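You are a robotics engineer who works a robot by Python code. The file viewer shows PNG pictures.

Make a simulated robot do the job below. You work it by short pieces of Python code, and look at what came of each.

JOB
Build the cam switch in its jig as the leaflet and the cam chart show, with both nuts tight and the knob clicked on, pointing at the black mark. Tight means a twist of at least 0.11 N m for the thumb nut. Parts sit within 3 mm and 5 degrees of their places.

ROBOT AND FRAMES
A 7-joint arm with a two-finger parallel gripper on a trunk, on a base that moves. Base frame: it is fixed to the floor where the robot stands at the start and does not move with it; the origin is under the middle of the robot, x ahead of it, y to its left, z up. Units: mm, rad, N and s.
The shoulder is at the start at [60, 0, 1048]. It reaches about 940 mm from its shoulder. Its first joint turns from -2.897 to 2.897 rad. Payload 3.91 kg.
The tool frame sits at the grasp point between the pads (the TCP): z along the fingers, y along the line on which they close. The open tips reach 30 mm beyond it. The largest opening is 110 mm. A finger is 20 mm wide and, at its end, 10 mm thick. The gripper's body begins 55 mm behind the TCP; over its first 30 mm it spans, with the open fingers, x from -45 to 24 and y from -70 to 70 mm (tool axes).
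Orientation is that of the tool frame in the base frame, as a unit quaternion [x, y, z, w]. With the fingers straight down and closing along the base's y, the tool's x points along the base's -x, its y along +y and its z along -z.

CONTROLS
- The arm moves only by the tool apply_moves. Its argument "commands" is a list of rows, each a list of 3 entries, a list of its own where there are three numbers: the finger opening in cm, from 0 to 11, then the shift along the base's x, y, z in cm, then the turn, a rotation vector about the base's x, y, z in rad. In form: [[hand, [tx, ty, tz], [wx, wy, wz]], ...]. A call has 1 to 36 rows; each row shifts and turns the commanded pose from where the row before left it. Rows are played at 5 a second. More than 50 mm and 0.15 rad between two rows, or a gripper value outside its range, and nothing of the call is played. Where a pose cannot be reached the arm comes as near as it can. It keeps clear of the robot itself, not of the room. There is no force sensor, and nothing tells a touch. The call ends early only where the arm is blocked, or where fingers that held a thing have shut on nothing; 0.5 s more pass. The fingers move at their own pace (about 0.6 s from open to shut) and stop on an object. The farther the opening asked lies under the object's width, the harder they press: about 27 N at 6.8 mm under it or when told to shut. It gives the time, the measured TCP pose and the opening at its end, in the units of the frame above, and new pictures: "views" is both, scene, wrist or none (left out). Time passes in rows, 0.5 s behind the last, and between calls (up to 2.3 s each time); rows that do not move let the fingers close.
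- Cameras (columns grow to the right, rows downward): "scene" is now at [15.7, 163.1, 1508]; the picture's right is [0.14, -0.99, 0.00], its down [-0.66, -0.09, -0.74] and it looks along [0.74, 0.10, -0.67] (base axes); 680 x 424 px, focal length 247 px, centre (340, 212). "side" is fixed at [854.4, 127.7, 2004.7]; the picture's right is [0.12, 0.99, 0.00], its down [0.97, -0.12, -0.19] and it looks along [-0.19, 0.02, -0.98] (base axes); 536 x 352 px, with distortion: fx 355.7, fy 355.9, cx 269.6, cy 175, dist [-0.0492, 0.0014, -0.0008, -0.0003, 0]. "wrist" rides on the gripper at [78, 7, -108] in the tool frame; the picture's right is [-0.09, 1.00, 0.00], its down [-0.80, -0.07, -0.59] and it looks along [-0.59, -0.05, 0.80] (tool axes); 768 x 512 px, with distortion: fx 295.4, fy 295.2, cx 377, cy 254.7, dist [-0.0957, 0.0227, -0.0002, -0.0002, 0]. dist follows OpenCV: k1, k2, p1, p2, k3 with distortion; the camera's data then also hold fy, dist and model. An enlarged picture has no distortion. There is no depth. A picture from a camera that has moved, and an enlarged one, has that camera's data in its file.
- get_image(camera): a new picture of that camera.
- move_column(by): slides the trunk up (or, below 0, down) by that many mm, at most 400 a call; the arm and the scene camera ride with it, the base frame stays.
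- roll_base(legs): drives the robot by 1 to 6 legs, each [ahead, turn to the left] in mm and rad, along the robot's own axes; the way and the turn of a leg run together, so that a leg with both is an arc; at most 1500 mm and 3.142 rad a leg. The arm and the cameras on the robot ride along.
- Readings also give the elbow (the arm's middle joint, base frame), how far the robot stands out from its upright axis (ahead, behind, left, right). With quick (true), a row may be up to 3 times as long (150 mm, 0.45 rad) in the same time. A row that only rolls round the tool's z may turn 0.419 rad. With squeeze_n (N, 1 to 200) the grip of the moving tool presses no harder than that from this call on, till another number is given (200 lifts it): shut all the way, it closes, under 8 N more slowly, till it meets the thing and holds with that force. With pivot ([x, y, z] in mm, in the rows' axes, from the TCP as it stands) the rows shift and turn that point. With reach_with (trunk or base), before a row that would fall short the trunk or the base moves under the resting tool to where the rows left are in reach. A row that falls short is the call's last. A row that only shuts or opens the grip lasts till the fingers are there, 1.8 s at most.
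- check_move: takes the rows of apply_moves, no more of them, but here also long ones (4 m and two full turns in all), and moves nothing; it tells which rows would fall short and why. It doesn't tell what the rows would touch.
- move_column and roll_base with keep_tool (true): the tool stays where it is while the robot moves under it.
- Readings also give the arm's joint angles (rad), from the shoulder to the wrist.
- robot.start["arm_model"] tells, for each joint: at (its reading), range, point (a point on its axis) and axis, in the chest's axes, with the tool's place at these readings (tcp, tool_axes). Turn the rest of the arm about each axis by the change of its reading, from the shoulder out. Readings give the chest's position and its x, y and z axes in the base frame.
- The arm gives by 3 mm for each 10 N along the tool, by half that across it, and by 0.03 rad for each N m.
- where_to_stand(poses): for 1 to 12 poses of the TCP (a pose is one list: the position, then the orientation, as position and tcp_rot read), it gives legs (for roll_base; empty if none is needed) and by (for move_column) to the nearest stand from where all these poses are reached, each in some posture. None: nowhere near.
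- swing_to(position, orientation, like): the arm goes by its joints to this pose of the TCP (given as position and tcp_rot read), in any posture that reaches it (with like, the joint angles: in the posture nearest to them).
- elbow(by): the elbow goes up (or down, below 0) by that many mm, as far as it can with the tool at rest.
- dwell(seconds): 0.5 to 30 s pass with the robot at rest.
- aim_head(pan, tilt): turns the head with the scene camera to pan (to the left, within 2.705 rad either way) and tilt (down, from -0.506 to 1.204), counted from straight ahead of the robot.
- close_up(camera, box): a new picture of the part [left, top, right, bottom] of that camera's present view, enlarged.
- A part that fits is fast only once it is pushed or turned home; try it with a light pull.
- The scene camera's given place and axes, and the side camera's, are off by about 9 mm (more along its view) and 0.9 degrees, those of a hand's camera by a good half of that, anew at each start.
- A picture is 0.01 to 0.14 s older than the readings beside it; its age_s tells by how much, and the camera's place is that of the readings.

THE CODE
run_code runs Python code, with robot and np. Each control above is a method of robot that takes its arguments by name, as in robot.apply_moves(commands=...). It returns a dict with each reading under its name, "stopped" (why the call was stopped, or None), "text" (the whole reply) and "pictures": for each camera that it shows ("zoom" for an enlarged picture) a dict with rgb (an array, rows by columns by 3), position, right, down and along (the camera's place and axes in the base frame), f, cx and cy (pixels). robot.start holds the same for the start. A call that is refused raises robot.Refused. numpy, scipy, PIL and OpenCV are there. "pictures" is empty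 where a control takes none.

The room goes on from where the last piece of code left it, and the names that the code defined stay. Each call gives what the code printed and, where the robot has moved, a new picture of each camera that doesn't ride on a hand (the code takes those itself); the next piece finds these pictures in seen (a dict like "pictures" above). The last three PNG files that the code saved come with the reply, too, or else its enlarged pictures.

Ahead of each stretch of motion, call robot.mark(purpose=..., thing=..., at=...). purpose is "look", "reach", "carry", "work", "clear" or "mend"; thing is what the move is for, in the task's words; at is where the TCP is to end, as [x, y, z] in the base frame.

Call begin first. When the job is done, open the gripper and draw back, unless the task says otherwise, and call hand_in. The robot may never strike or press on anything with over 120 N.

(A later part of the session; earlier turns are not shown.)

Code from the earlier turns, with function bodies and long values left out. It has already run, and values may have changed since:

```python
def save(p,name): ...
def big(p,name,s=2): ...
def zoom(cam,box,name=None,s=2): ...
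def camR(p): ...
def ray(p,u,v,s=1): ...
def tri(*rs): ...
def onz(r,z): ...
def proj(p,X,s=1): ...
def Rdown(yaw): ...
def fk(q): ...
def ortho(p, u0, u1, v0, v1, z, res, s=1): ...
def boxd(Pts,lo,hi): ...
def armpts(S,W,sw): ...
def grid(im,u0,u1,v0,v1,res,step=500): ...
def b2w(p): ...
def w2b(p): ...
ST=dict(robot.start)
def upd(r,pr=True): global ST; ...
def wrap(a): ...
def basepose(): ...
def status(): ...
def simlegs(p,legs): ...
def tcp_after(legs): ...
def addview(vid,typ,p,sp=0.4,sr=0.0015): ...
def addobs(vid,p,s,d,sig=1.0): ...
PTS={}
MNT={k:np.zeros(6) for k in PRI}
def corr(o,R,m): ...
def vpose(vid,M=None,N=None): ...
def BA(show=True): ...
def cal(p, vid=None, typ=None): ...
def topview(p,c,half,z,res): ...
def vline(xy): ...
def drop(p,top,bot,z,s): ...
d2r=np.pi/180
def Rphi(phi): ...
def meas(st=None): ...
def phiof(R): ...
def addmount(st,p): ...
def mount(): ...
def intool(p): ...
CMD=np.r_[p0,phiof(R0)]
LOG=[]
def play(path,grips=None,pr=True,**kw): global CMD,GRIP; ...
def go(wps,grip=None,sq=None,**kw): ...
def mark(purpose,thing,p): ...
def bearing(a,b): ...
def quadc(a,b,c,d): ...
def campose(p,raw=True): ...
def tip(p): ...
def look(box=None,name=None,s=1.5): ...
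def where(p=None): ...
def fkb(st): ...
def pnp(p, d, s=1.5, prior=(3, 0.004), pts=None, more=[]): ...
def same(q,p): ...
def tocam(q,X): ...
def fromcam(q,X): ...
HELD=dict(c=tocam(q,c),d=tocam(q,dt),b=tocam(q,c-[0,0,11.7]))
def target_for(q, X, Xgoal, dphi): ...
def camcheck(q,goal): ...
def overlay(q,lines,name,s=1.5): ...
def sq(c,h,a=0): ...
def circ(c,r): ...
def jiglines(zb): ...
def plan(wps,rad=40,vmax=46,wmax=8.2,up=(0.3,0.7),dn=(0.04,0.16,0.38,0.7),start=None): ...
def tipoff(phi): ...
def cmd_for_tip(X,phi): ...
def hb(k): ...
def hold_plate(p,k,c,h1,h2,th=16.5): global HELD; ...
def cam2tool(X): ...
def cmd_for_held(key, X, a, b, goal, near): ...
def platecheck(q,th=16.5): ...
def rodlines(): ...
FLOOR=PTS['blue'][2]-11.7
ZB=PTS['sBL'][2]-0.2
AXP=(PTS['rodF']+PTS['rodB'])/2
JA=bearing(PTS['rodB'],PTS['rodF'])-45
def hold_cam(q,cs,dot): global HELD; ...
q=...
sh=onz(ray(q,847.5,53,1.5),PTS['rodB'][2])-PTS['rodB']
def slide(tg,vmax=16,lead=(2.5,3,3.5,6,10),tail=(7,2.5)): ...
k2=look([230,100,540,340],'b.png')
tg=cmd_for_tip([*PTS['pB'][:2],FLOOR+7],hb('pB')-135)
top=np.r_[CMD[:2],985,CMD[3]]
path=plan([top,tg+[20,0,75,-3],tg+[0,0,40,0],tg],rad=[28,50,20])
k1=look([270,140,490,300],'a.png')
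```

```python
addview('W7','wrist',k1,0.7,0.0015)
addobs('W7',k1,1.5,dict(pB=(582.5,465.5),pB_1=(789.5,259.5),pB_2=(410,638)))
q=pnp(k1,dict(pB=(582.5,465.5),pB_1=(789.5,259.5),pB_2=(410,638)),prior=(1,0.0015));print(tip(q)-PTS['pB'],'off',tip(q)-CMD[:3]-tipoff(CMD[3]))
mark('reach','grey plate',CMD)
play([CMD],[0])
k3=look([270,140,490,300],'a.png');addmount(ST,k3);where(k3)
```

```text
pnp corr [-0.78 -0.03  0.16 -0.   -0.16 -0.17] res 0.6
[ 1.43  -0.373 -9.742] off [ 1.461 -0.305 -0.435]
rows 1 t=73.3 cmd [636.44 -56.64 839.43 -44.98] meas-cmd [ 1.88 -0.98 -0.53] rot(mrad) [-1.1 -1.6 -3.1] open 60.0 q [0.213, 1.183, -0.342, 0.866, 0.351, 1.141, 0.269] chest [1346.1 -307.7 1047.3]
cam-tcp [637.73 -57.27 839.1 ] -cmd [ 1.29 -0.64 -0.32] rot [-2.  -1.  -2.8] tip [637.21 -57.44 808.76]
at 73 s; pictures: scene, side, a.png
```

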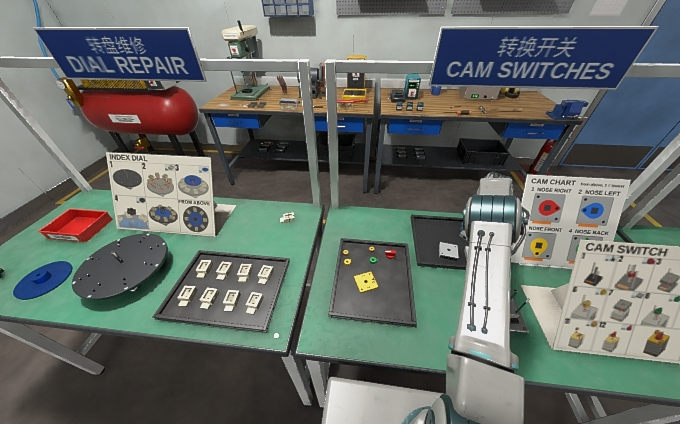

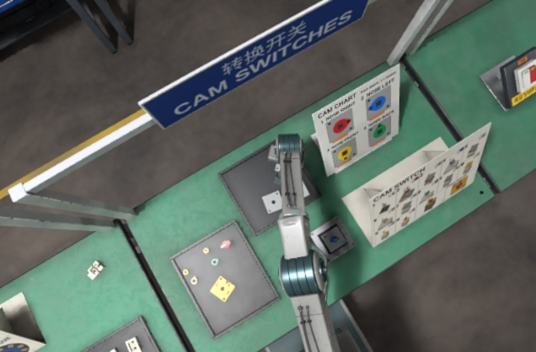

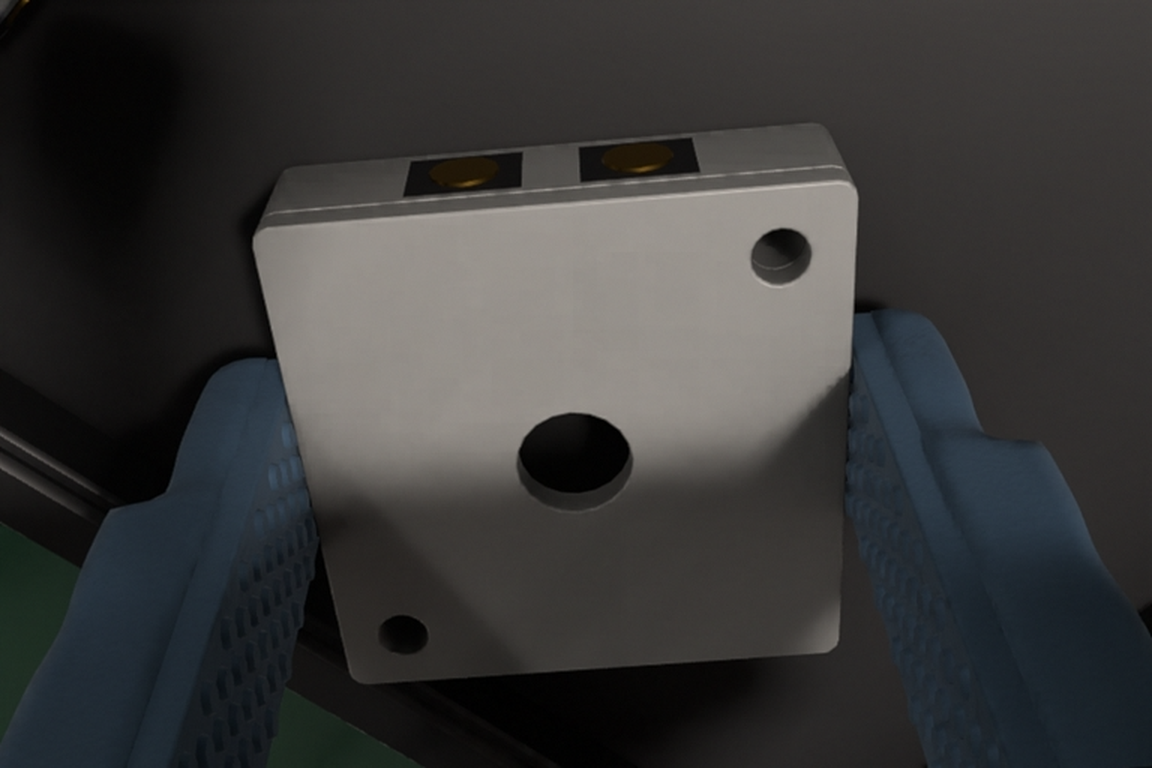

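```python
q=hold_plate(k3,'pB',(575,463),(781,257.5),(403,634.3))
OFF=np.array([-0.2,0.2,-0.4]);SH=np.array([-0.4,-0.1,0])
tg=cmd_for_held('b',AXP+SH+[0,0,4],'h1','h2',45+JA,-90)+[0,0,0,0.12];print(tg)
mark('carry','grey plate',tg)
go([CMD+[0,-3,70,0],tg+[-110,-3,28,4],tg+[0,0,22,0],tg],rad=[45,50,20])
k1=look([270,140,490,300],'a.png');addmount(ST,k1);where(k1)
k2=look([280,75,490,215],'b.png')
```

```text
pnp corr [ 0.35  0.34 -0.17 -0.35  0.64 -1.25] res 0.6
tip-part [ 0.78 -0.85 -9.25] tip-cmd [  0.3   -0.9  -30.29]
[933.744 -58.096 956.361 -90.062]
rows 13 t=76.2 cmd [933.74 -58.1  956.36 -90.06] meas-cmd [ 2.11  1.9  -0.76] rot(mrad) [-2.2  3.4  0.2] open 60.0 q [0.056, 0.417, -0.656, 2.049, 0.36, 0.785, 0.625] chest [1346.2 -307.6 1047.4]
cam-tcp [934.79 -55.94 957.41] -cmd [1.05 2.16 1.05] rot [ 0.6  3.5 -0.7] tip [934.17 -55.59 927.17]
at 76 s; pictures: scene, side, a.png, b.png
```

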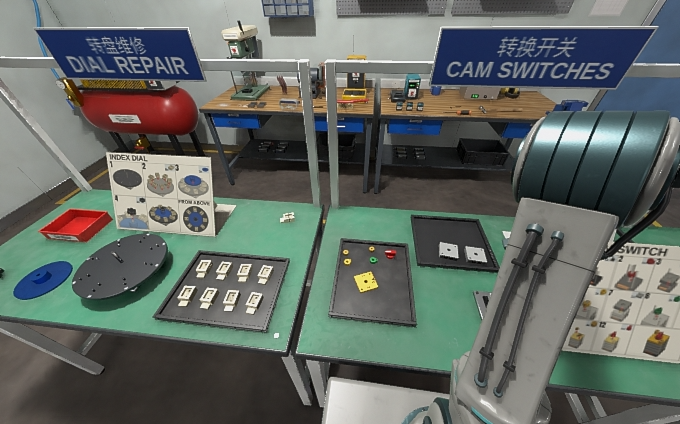

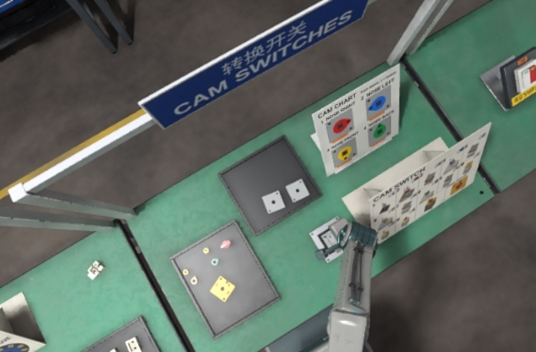

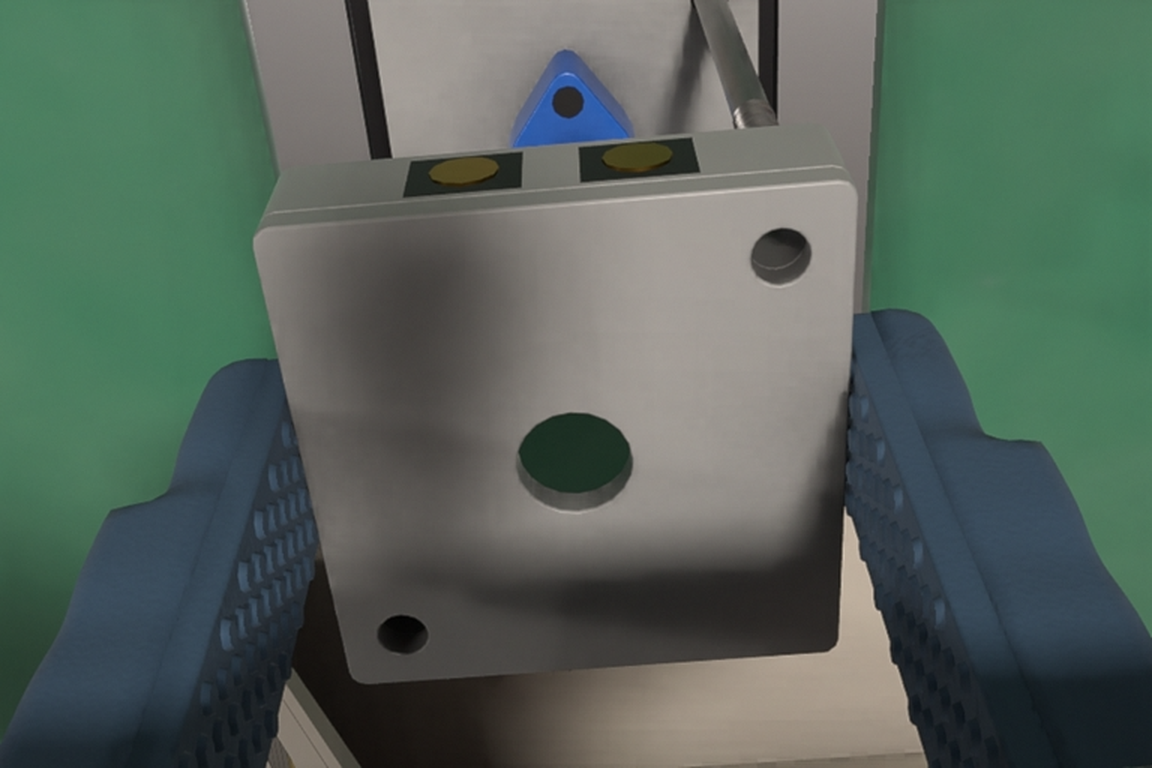

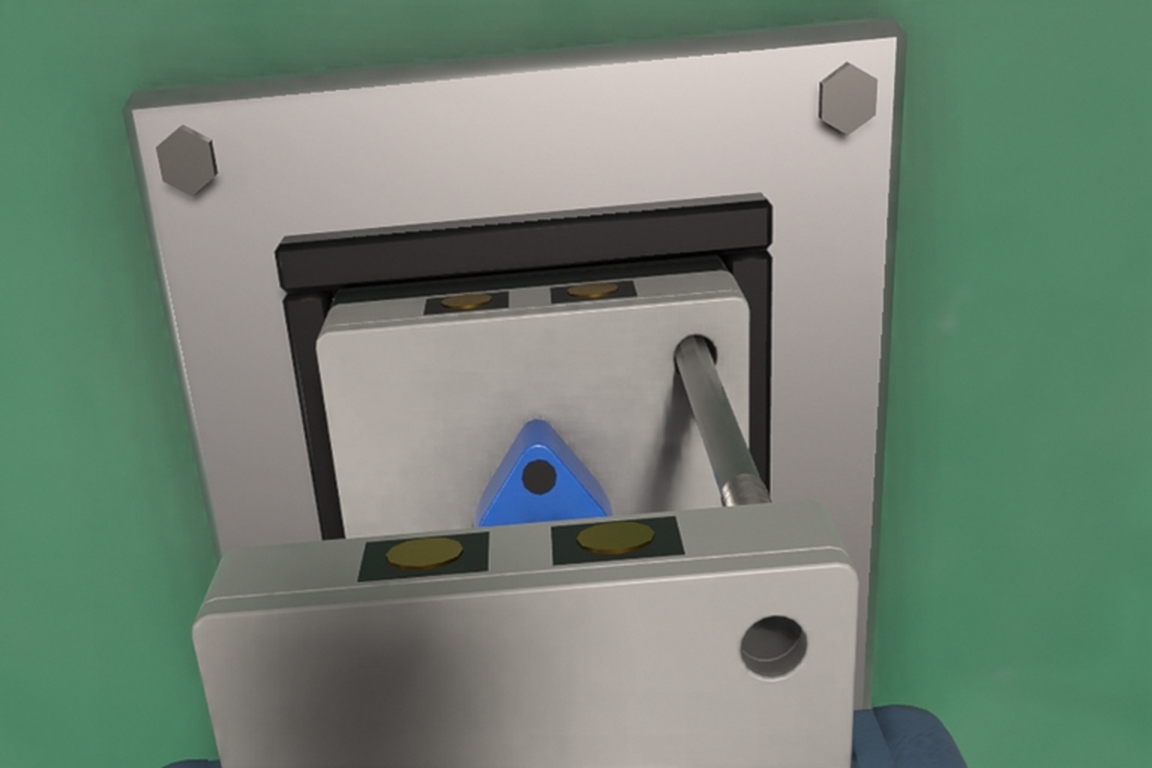

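```python
PTS['thrB']=PTS['rodB']-[0,0,15.8];PTS['thrF']=PTS['rodF']-[0,0,15.8]
q=pnp(k2,dict(boltFL=(184.5,161),boltBL=(848.5,99)),prior=(1,0.0015));e,ea=platecheck(q)
print('off',tip(q)-CMD[:3]-tipoff(CMD[3]),'shift',onz(ray(q,745,497,1.5),PTS['thrB'][2])-PTS['thrB'])
overlay(q,jiglines(ZB+16.5)+rodlines()+[(circ(fromcam(q,HELD['h1']),3),(255,255,0)),(circ(fromcam(q,HELD['h1'])-[0,0,16.5],3),(255,255,0))],'a.png')
for c,t,e_,st in LOG: print(st['time_s'],c.round(0),'fk',(fkb(st)[0]-c[:3]+[0,0,st['chest position'][2]-1048]).round(1),'meas',(t-c[:3]).round(1))
```

```text
pnp corr [-0.54 -0.89  0.89  0.2  -0.26 -0.16] res 0.6
holeB-rod [1.2  1.69 4.28] holeF-rod [1.04 1.65 4.26] angle err 0.08 tilt [-2.8  2.3] tip-cmd [  0.97   2.22 -30.46]
off [ 1.492  1.895 -0.216] shift [-0.597  0.202  0.   ]
39.0 [ 830. -384.  875.  -84.] fk [ 1.3  1.7 -2.1] meas [ 0.5  2.1 -3. ]
40.2 [ 828. -385.  836.  -84.] fk [ 0.8 -0.4 -0.5] meas [ 1.6 -0.2 -1.3]
40.9 [ 829. -384.  835.  -84.] fk [ 1.3  0.5 -0.5] meas [ 0.5 -0.4  0.4]
44.0 [934. -58. 952. -89.] fk [ 1.5 -0.1 -2.6] meas [ 0.9  0.6 -2.7]
45.3 [933. -58. 933. -89.] fk [ 0.6 -1.3 -0.3] meas [-0.1 -0.7  0.2]
47.3 [934. -57. 865. -89.] fk [ 1.6 -0.4 -1.1] meas [ 1.4  0.2 -0.3]
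47.9 [934. -57. 864. -89.] fk [ 1.7 -0.2 -0.8] meas [ 0.5 -0.5 -0.9]
51.2 [ 608. -172.  840.  -87.] fk [ 0.8 -1.2 -0.9] meas [ 0.1 -1.   0.2]
52.2 [ 608. -172.  840.  -87.] fk [ 0.8 -0.5 -0.7] meas [0.5 0.1 0.1]
55.3 [933. -57. 957. -90.] fk [ 1.5 -0.3 -0.9] meas [ 1.7 -1.1  0.4]
56.8 [934. -57. 936. -90.] fk [ 1.1  0.2 -0.9] meas [ 0.4 -1.3 -0.2]
58.7 [934. -57. 864. -90.] fk [ 0.2 -0.4 -0.6] meas [-0.4 -0.7  0.2]
59.3 [934. -57. 864. -90.] fk [ 0.3 -0.7 -1.9] meas [-0.6  0.1 -0.6]
62.8 [ 913. -348.  835. -146.] fk [ 1.9  0.3 -0.1] meas [ 1.1 -0.8 -0.5]
63.3 [ 913. -348.  835. -146.] fk [ 2.3  0.5 -0.8] meas [ 1.  -1.  -0.7]
66.4 [934. -56. 950. -91.] fk [-0.   0.2 -0.9] meas [ 0.2 -1.3 -0.4]
68.6 [934. -56. 875. -91.] fk [ 0.6 -0.6  0.1] meas [ 0.5 -0.7  0.4]
69.2 [934. -56. 875. -91.] fk [ 0.7 -1.1 -0.7] meas [ 0.3 -1.9 -0.2]
72.4 [636. -57. 839. -45.] fk [ 1.8 -0.1 -0.5] meas [ 1.4 -1.4 -0. ]
73.3 [636. -57. 839. -45.] fk [ 2.2 -0.5 -0.9] meas [ 1.9 -1.  -0.5]
76.2 [934. -58. 956. -90.] fk [ 2.2  1.8 -0.5] meas [ 2.1  1.9 -0.8]
at 76 s; pictures: a.png
```

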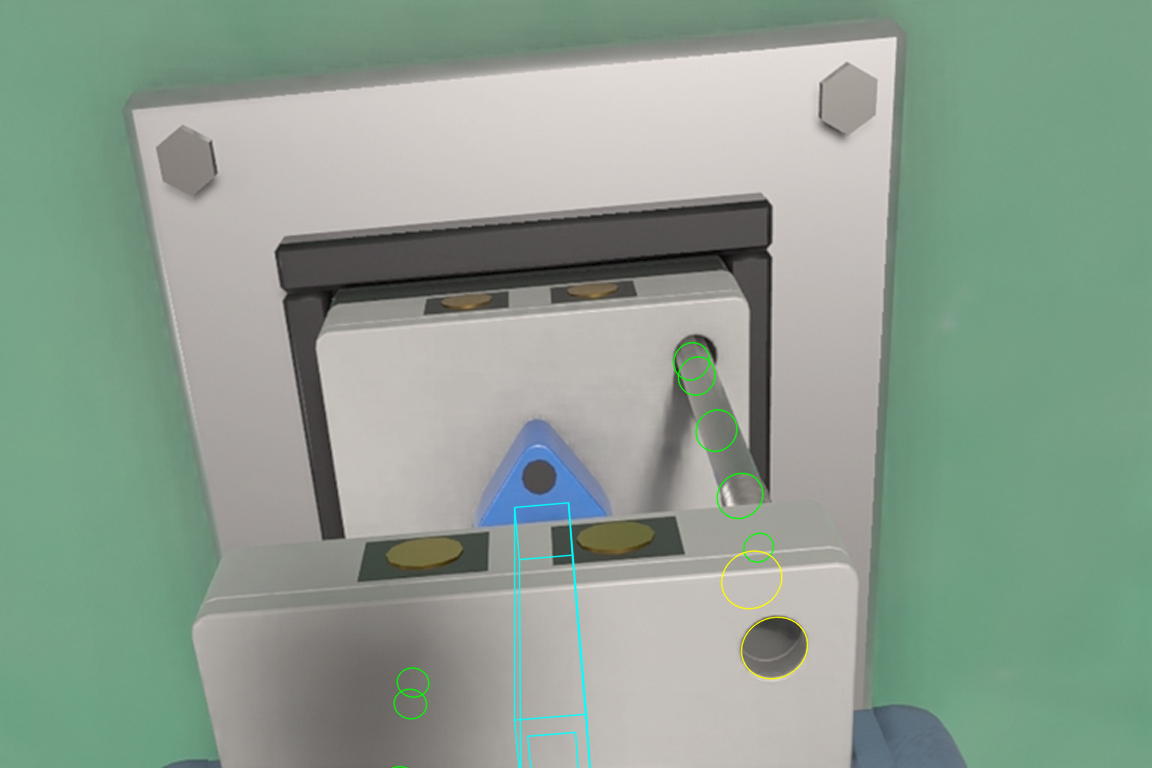

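```python
tg=CMD+[-0.7,-0.6,-2.3,0]
mark('carry','grey plate',tg)
play([CMD+(tg-CMD)*0.6,tg])
k2=look([280,75,490,215],'b.png');addmount(ST,k2);where(k2)
```

```text
rows 2 t=76.9 cmd [933.04 -58.7  954.06 -90.06] meas-cmd [ 2.14  1.27 -0.76] rot(mrad) [-1.1  1.7  0.2] open 60.0 q [0.056, 0.422, -0.651, 2.051, 0.363, 0.78, 0.625] chest [1346.  -307.6 1047.4]
cam-tcp [934.45 -57.19 953.64] -cmd [ 1.41  1.51 -0.42] rot [-0.3  1.2 -0.6] tip [933.86 -56.85 923.42]
at 77 s; pictures: scene, side, b.png
```

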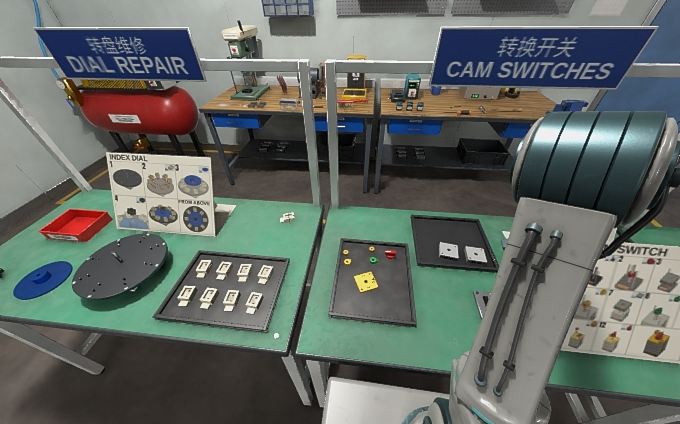

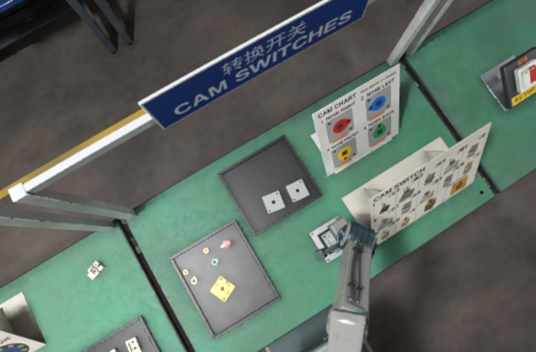

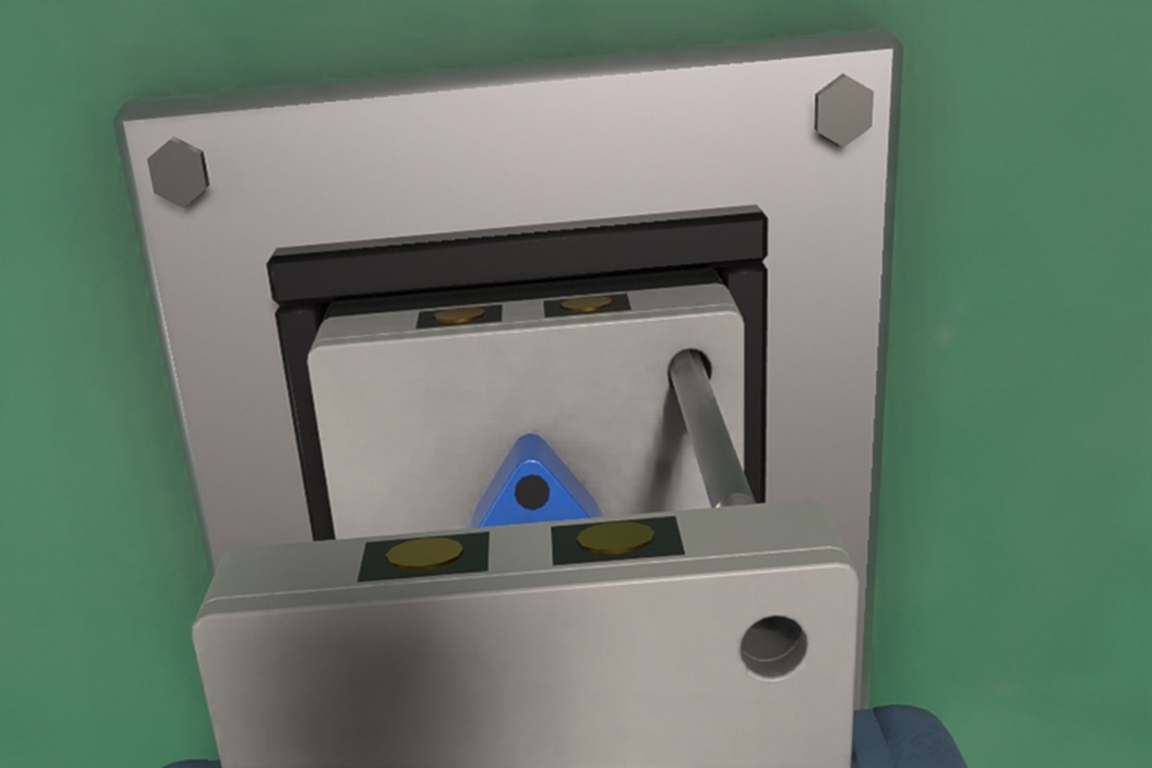

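```python
q=pnp(k2,dict(boltFL=(176,173.5),boltBL=(844.5,110.5)),prior=(1,0.0015));e,ea=platecheck(q)
print('off',tip(q)-CMD[:3]-tipoff(CMD[3]),'shift',onz(ray(q,736,516,1.5),PTS['thrB'][2])-PTS['thrB'])
overlay(q,jiglines(ZB+16.5)+rodlines()+[(circ(fromcam(q,HELD['h1']),3),(255,255,0)),(circ(fromcam(q,HELD['h1'])-[0,0,16.5],3),(255,255,0))],'a.png')
```

```text
pnp corr [ 0.34 -0.4   0.45  0.08 -0.01  0.47] res 0.3
holeB-rod [-0.01  0.66  1.16] holeF-rod [-0.15  0.61  1.19] angle err 0.06 tilt [-1.   1.6] tip-cmd [  0.46   1.8  -31.25]
off [ 1.015  1.458 -1.02 ] shift [-0.414  0.093  0.   ]
at 77 s; pictures: a.png
```

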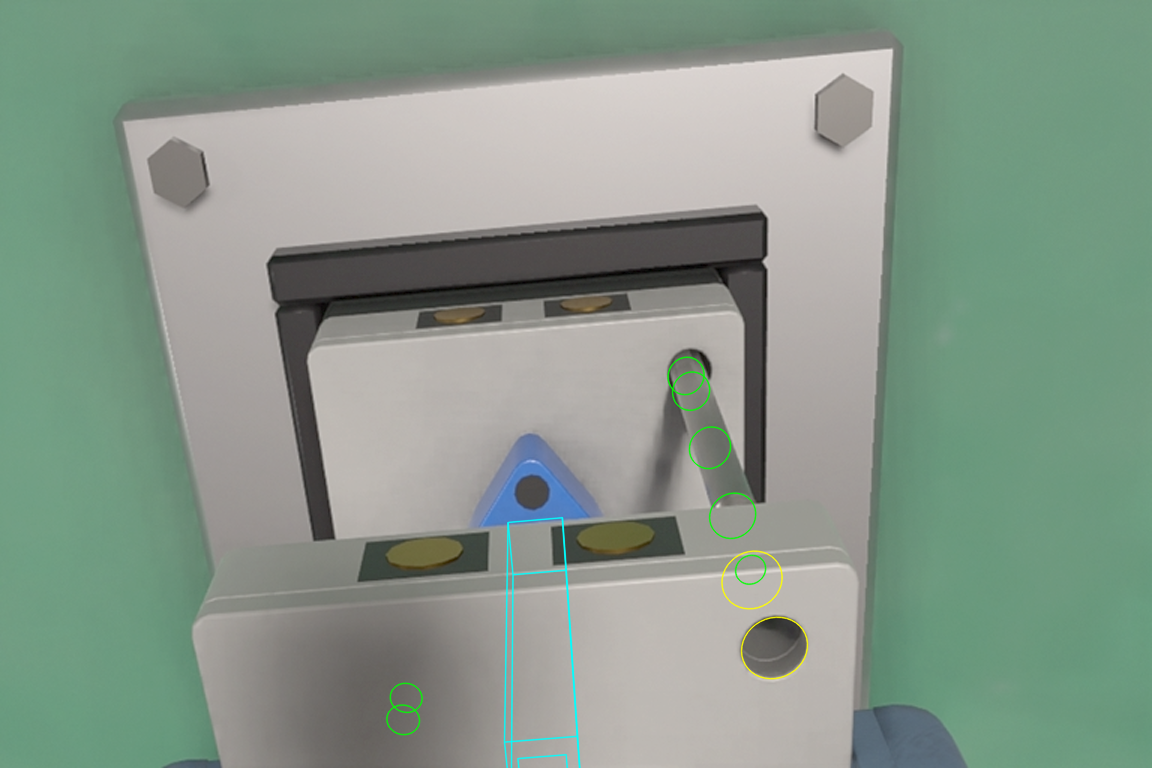

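```python
mark('carry','grey plate',CMD+[0,0,-18.5,0])
play([CMD+[0,0,-z,0] for z in(2.5,5.5,10,15,18.5)])
k1=look([270,140,490,300],'a.png');addmount(ST,k1);where(k1)
k2=look([280,75,490,215],'b.png')
```

```text
rows 5 t=78.4 cmd [933.04 -58.7  935.56 -90.06] meas-cmd [-0.45 -0.09 -1.76] rot(mrad) [-1.1  1.7  0.2] open 60.0 q [0.077, 0.459, -0.625, 2.066, 0.4, 0.733, 0.599] chest [1346.  -307.6 1047.4]
cam-tcp [933.44 -59.62 933.11] -cmd [ 0.4  -0.93 -2.45] rot [-1.3  0.1 -0.2] tip [932.93 -59.36 902.85]
at 78 s; pictures: scene, side, a.png, b.png
```

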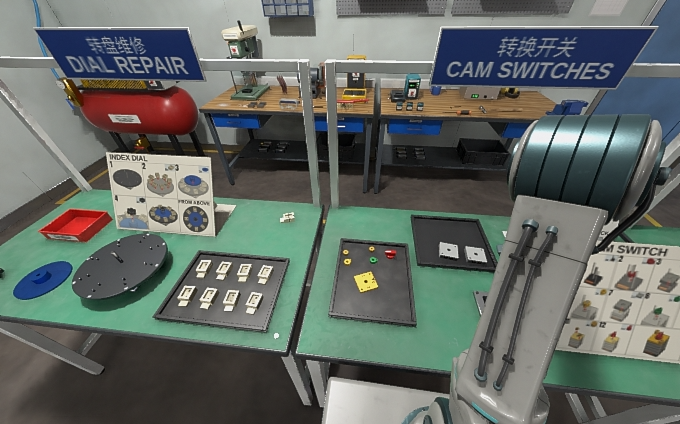

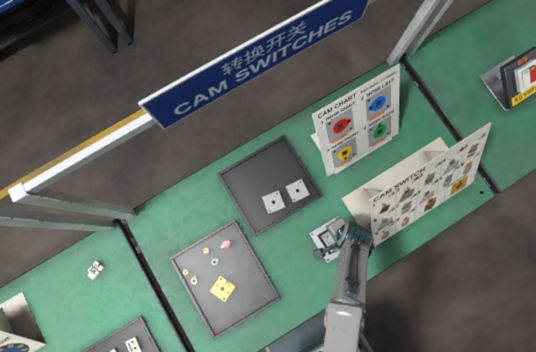

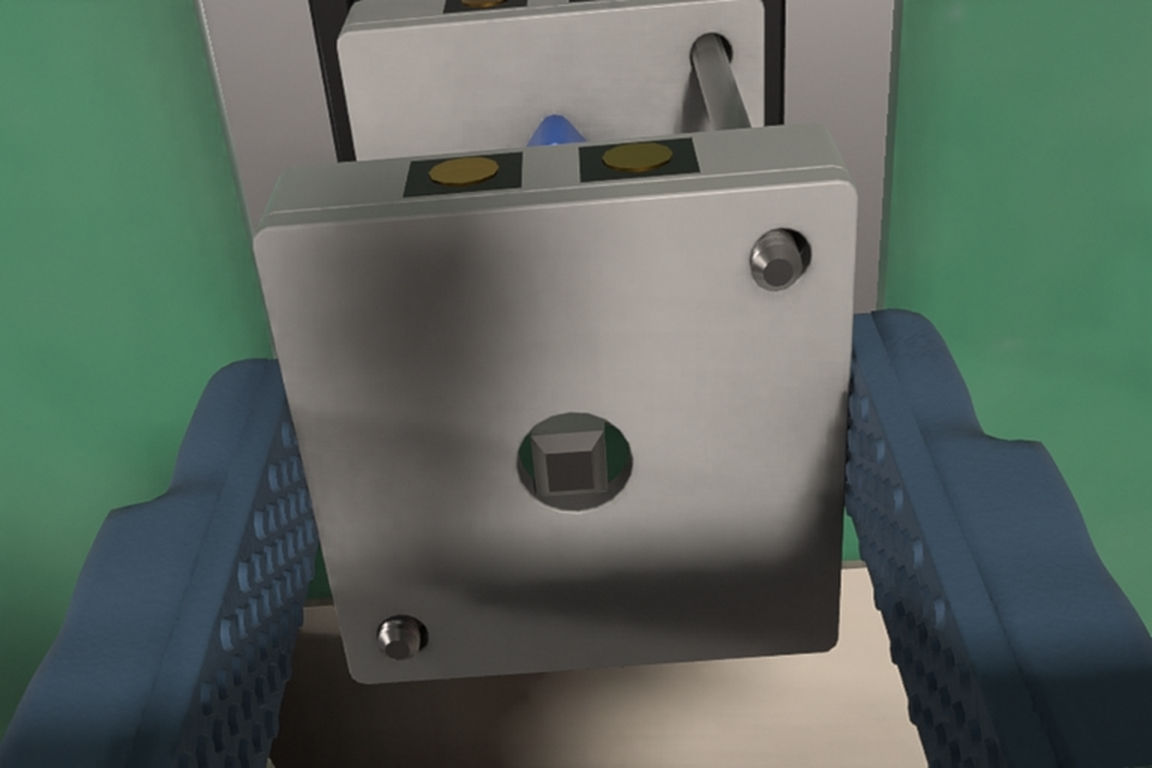

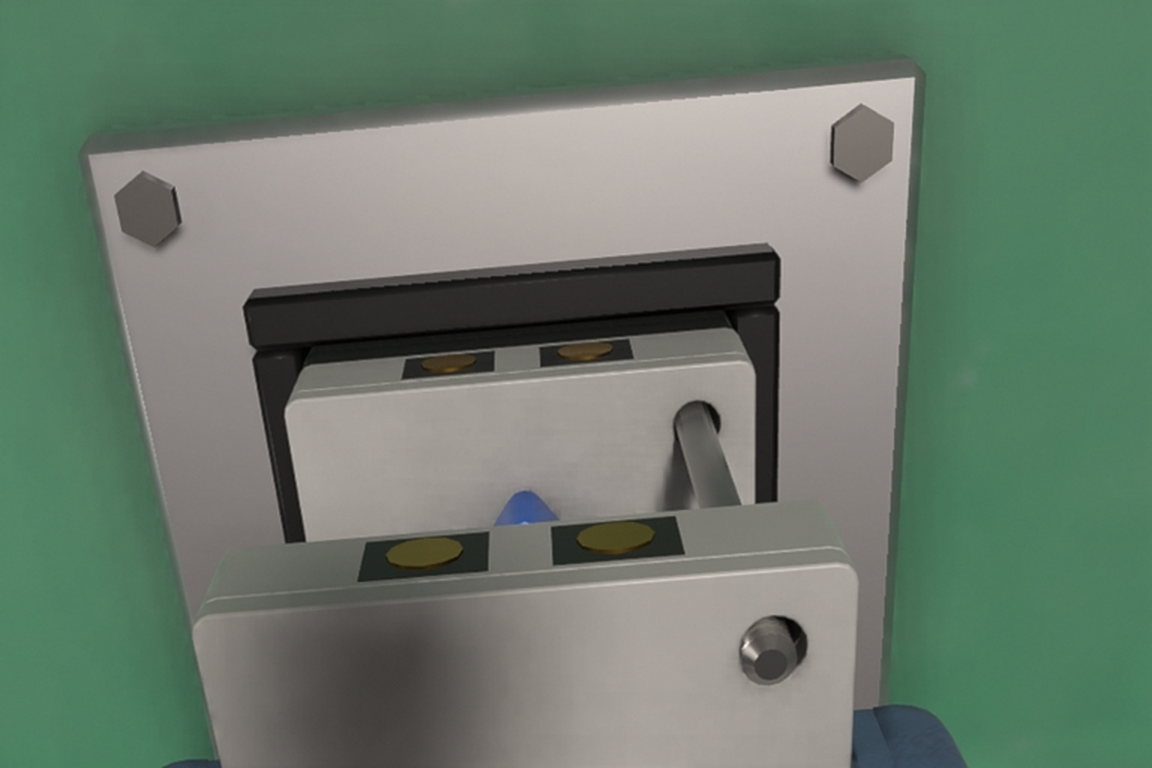

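```python
q=pnp(k2,dict(boltFL=(145.5,210.5),boltBL=(863.5,143)),prior=(1,0.0015));e,ea=platecheck(q)
print('off',tip(q)-CMD[:3]-tipoff(CMD[3]),'shift',onz(ray(q,769,665,1.5),PTS['rodB'][2])-PTS['rodB'])
OFF=np.array([-0.2,0.0,-0.4])
tg=cmd_for_held('b',np.r_[AXP[:2]-[0.1,0],ZB+16.5+0.2],'h1','h2',45+JA,-90)+[0,0,0,0.12];print(tg)
mark('carry','grey plate',tg)
slide(tg,lead=(5,10))
k1=look([270,140,490,300],'a.png');addmount(ST,k1);where(k1)
```

```text
pnp corr [ 0.5   0.49  0.77 -0.41 -0.15  0.89] res 0.6
holeB-rod [ -0.99  -0.85 -19.12] holeF-rod [ -1.14  -0.9  -19.06] angle err 0.06 tilt [0.1 1.1] tip-cmd [ -0.53   0.29 -33.01]
off [-0.02  -0.015 -2.756] shift [-0.201 -0.444  0.   ]
[934.093 -57.788 879.797 -90.057]
rows 6 t=79.9 cmd [934.09 -57.79 879.8  -90.06] meas-cmd [ 0.45 -0.34  0.2 ] rot(mrad) [-2.2  3.4 -2.7] open 60.0 q [0.155, 0.562, -0.538, 2.089, 0.497, 0.614, 0.513] chest [1346.4 -307.9 1047.6]
cam-tcp [934.78 -57.97 880.15] -cmd [ 0.69 -0.18  0.36] rot [-0.6  0.9 -1. ] tip [934.26 -57.68 849.9 ]
at 80 s; pictures: scene, side, a.png
```

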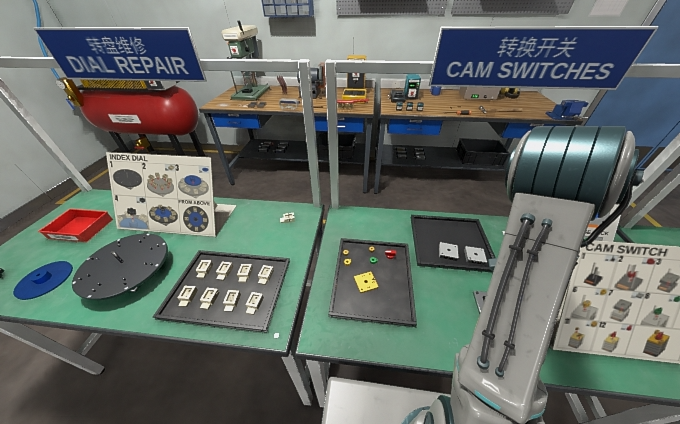

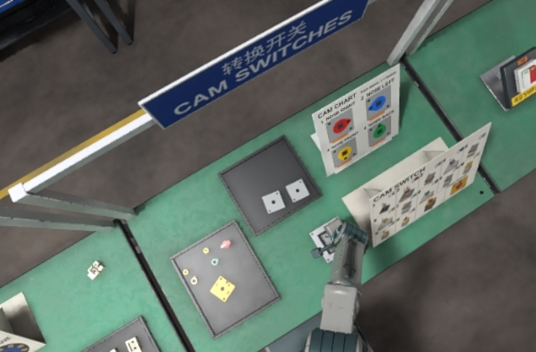

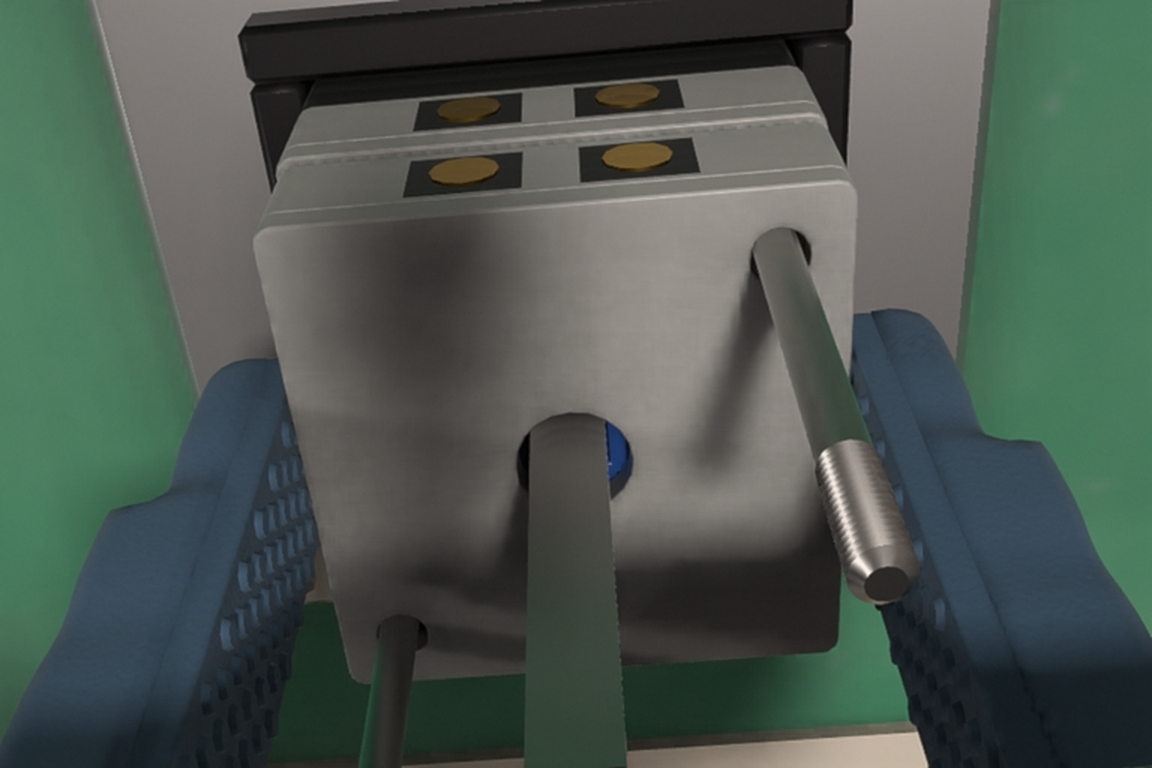

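```python
mark('clear','grey plate',CMD)
play([CMD],[70])
look([270,140,490,300],'c.png',1.0)
ph=bearing(PTS['yel'],PTS['yel_d'])-9
def uv(a): return np.array([np.cos(a*d2r),np.sin(a*d2r),0])
OFF=np.array([0.2,0.1,-0.4])
goalY=np.r_[PTS['yel'][:2],FLOOR+2.7]+uv(ph)*1.0+uv(ph-90)*0.5
tgY=cmd_for_tip(goalY,ph);tg=tgY+[0,0,15,0];print(tg)
mark('reach','yellow cam',tg)
top=np.r_[CMD[:2],985,CMD[3]]
path=plan([top,tg+[8,30,70,-12],tg+[0,0,35,0],tg],rad=[28,40,15],wmax=8.5)
play(path,[70 if (x[2]<965 and x[1]>-90) else 27 for x in path])
k1=look([310,150,450,260],'a.png');addmount(ST,k1);where(k1)
k2=look([170,10,600,300],'b.png')
```

```text
rows 1 t=80.5 cmd [934.09 -57.79 879.8  -90.06] meas-cmd [ 0.83  0.04 -0.9 ] rot(mrad) [-2.2  3.4 -2.7] open 69.7 q [0.159, 0.565, -0.534, 2.091, 0.501, 0.611, 0.511] chest [1346.3 -307.7 1047.3]
[ 810.629 -513.083  850.144  126.349]
rows 32 t=87.2 cmd [ 810.63 -513.08  850.14  126.35] meas-cmd [ 2.02 -1.52 -1.64] rot(mrad) [-0.3  2.8 -5.2] open 26.7 q [-0.237, 0.726, 0.264, 1.792, -0.288, 0.658, -1.553] chest [1346.2 -307.8 1047.8]
cam-tcp [ 811.93 -513.36  848.21] -cmd [ 1.3  -0.28 -1.93] rot [ 1.1  3.2 -6.1] tip [ 812.39 -513.23  817.95]
at 87 s; pictures: scene, side, c.png, a.png, b.png
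```

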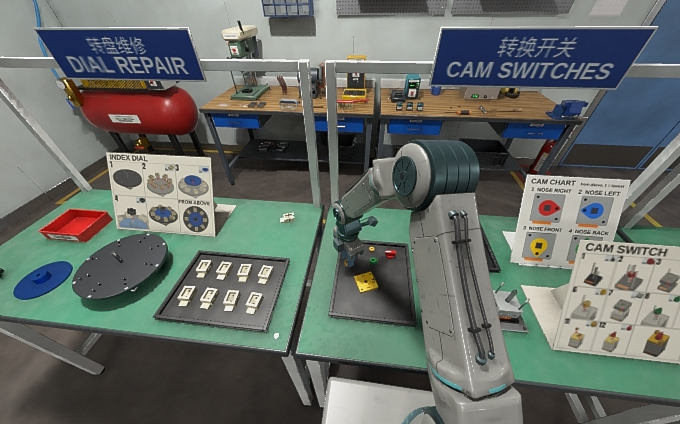

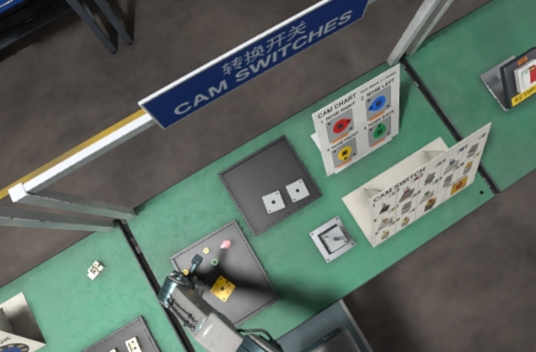

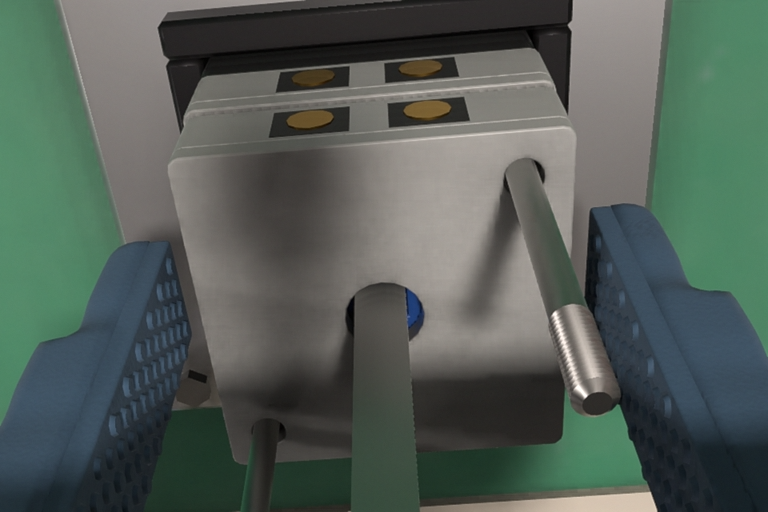

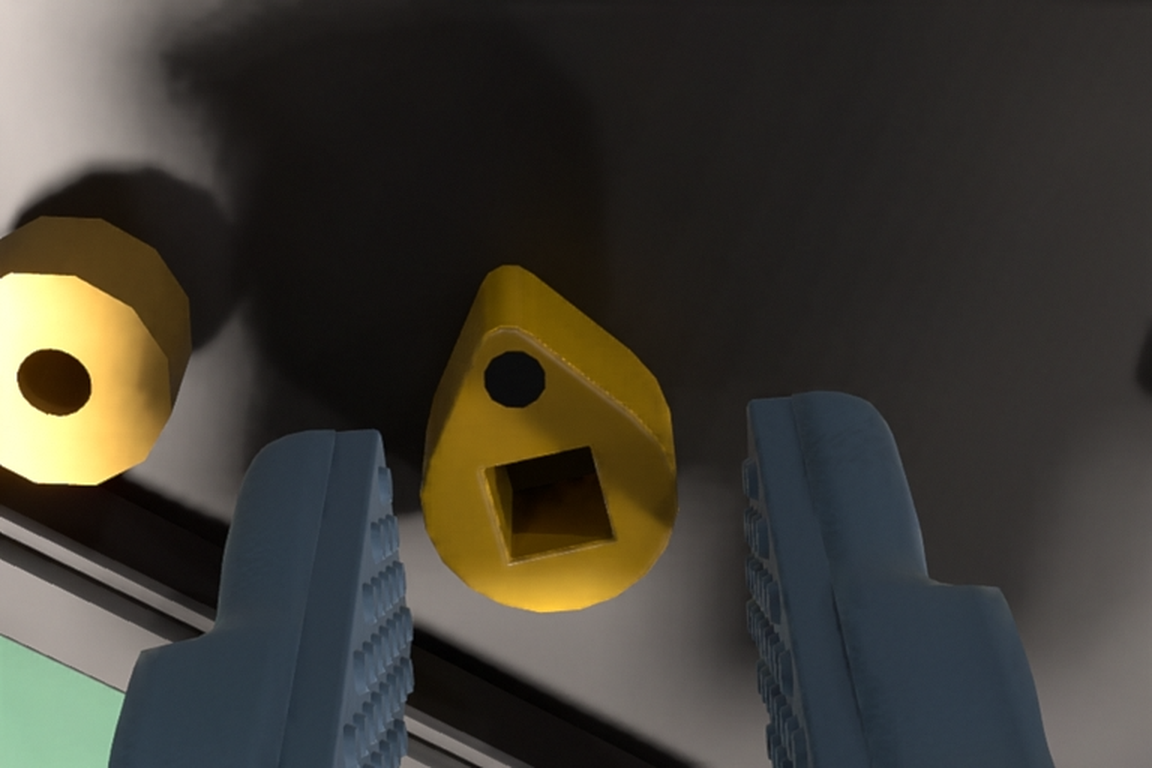

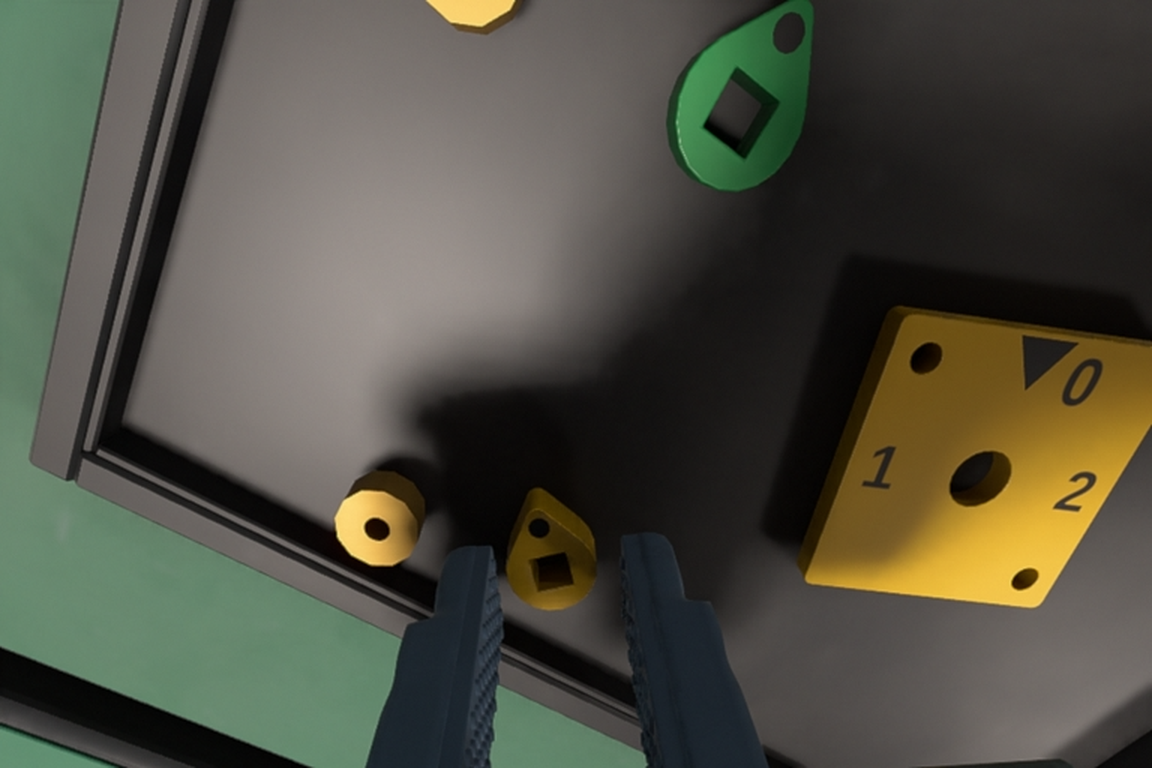

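```python
addview('W8','wrist',k1,0.7,0.0015)
addobs('W8',k1,1.5,dict(yel=quadc((483,470),(590,446),(615,539),(509,564)),yel_d=(514.5,379.5),nut2=(54.5,381.5)))
addobs('W8',k2,1.5,dict(green=quadc((737,67),(780,103),(745,159),(703,125)),green_d=(788.5,32.5),face=(980,478.5),face_1=(926,358),face_2=(1025,578.5)))
def refresh():
    global FLOOR,ZB,AXP,JA
    FLOOR=PTS['blue'][2]-11.7;ZB=PTS['sBL'][2]-0.2;AXP=(PTS['rodF']+PTS['rodB'])/2;JA=bearing(PTS['rodB'],PTS['rodF'])-45
    PTS['thrB']=PTS['rodB']-[0,0,15.8];PTS['thrF']=PTS['rodF']-[0,0,15.8]
    print('wrist mount',MNT['wrist']*[1,1,1,1e3,1e3,1e3],'axis',AXP,'JA',JA,'tip in tool',Rphi(0).T@tipoff(0))
BA(False);refresh()
q=cal(k1,'W8');t=tip(q);print('tip-cam',t-PTS['yel'],'off',t-CMD[:3]-tipoff(CMD[3]))
q2=same(q,k2);print('wall foot',[onz(ray(q2,*x,1.5),FLOOR).round(1) for x in[(123,425),(330,523),(510,620),(628,680)]],'wall top',[onz(ray(q2,*x,1.5),FLOOR+10).round(1) for x in[(100,446),(430,608),(630,706)]])
Rr=Rphi(CMD[3]);print('finger corners',[(t+Rr@[x,y,0]).round(1) for x in(-10,10) for y in(-23.4,)],PTS['nut2'])
print([onz(ray(intool(k1),*x,1.5),30.3).round(1) for x in[(378,430),(300,431),(246,470),(750,401),(830,391),(890,430)]])
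```

```text
wrist mount [-2.597 -2.105 -2.093  9.848  8.385 -1.97 ] axis [933.432 -56.51  914.284] JA -0.07528194014286527 tip in tool [ 0.003  0.549 30.271]
tip-cam [0.993 1.679 4.9  ] off [ 1.394 -0.014 -1.605]
wall foot [array([ 715.8, -537.1,  801.7]), array([ 762.9, -535.9,  801.7]), array([ 812.9, -537.7,  801.7]), array([ 850.6, -538.2,  801.7])] wall top [array([ 716.1, -538.2,  811.7]), array([ 791.9, -538.8,  811.7]), array([ 850.8, -539.1,  811.7])]
finger corners [array([ 799.5, -534.7,  818.3]), array([ 787.7, -518.6,  818.3])] [ 772.696 -523.361  816.39 ]
[array([  9.6, -13.6,  30.3]), array([ 10. , -19.5,  30.3]), array([  7.1, -24.2,  30.3]), array([ 9.7, 14.8, 30.3]), array([10. , 20.9, 30.3]), array([ 6.3, 25.5, 30.3])]
at 87 s; pictures: none, as the robot has not moved
```

```python
tg=tgY+[-0.3,0,0.2,0]
mark('reach','yellow cam',tg)
play([CMD+(tg-CMD)*f for f in(0.35,0.75,0.95,1,1)],[27,27,27,27,0])
k3=look([310,170,450,280],'a.png');addmount(ST,k3);where(k3)
k4=look([170,10,600,300],'b.png')
```

```text
rows 5 t=88.6 cmd [ 810.33 -513.08  835.34  126.35] meas-cmd [ 1.66 -1.77 -1.74] rot(mrad) [ 1.3  1.6 -5.2] open 19.7 q [-0.257, 0.754, 0.236, 1.787, -0.276, 0.632, -1.566] chest [1346.4 -307.8 1047.3]
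cam-tcp [ 811.17 -512.78  834.92] -cmd [ 0.84  0.3  -0.42] rot [-1.7  1.5 -6.3] tip [ 811.53 -512.42  804.7 ]
at 89 s; pictures: scene, side, a.png, b.png
```

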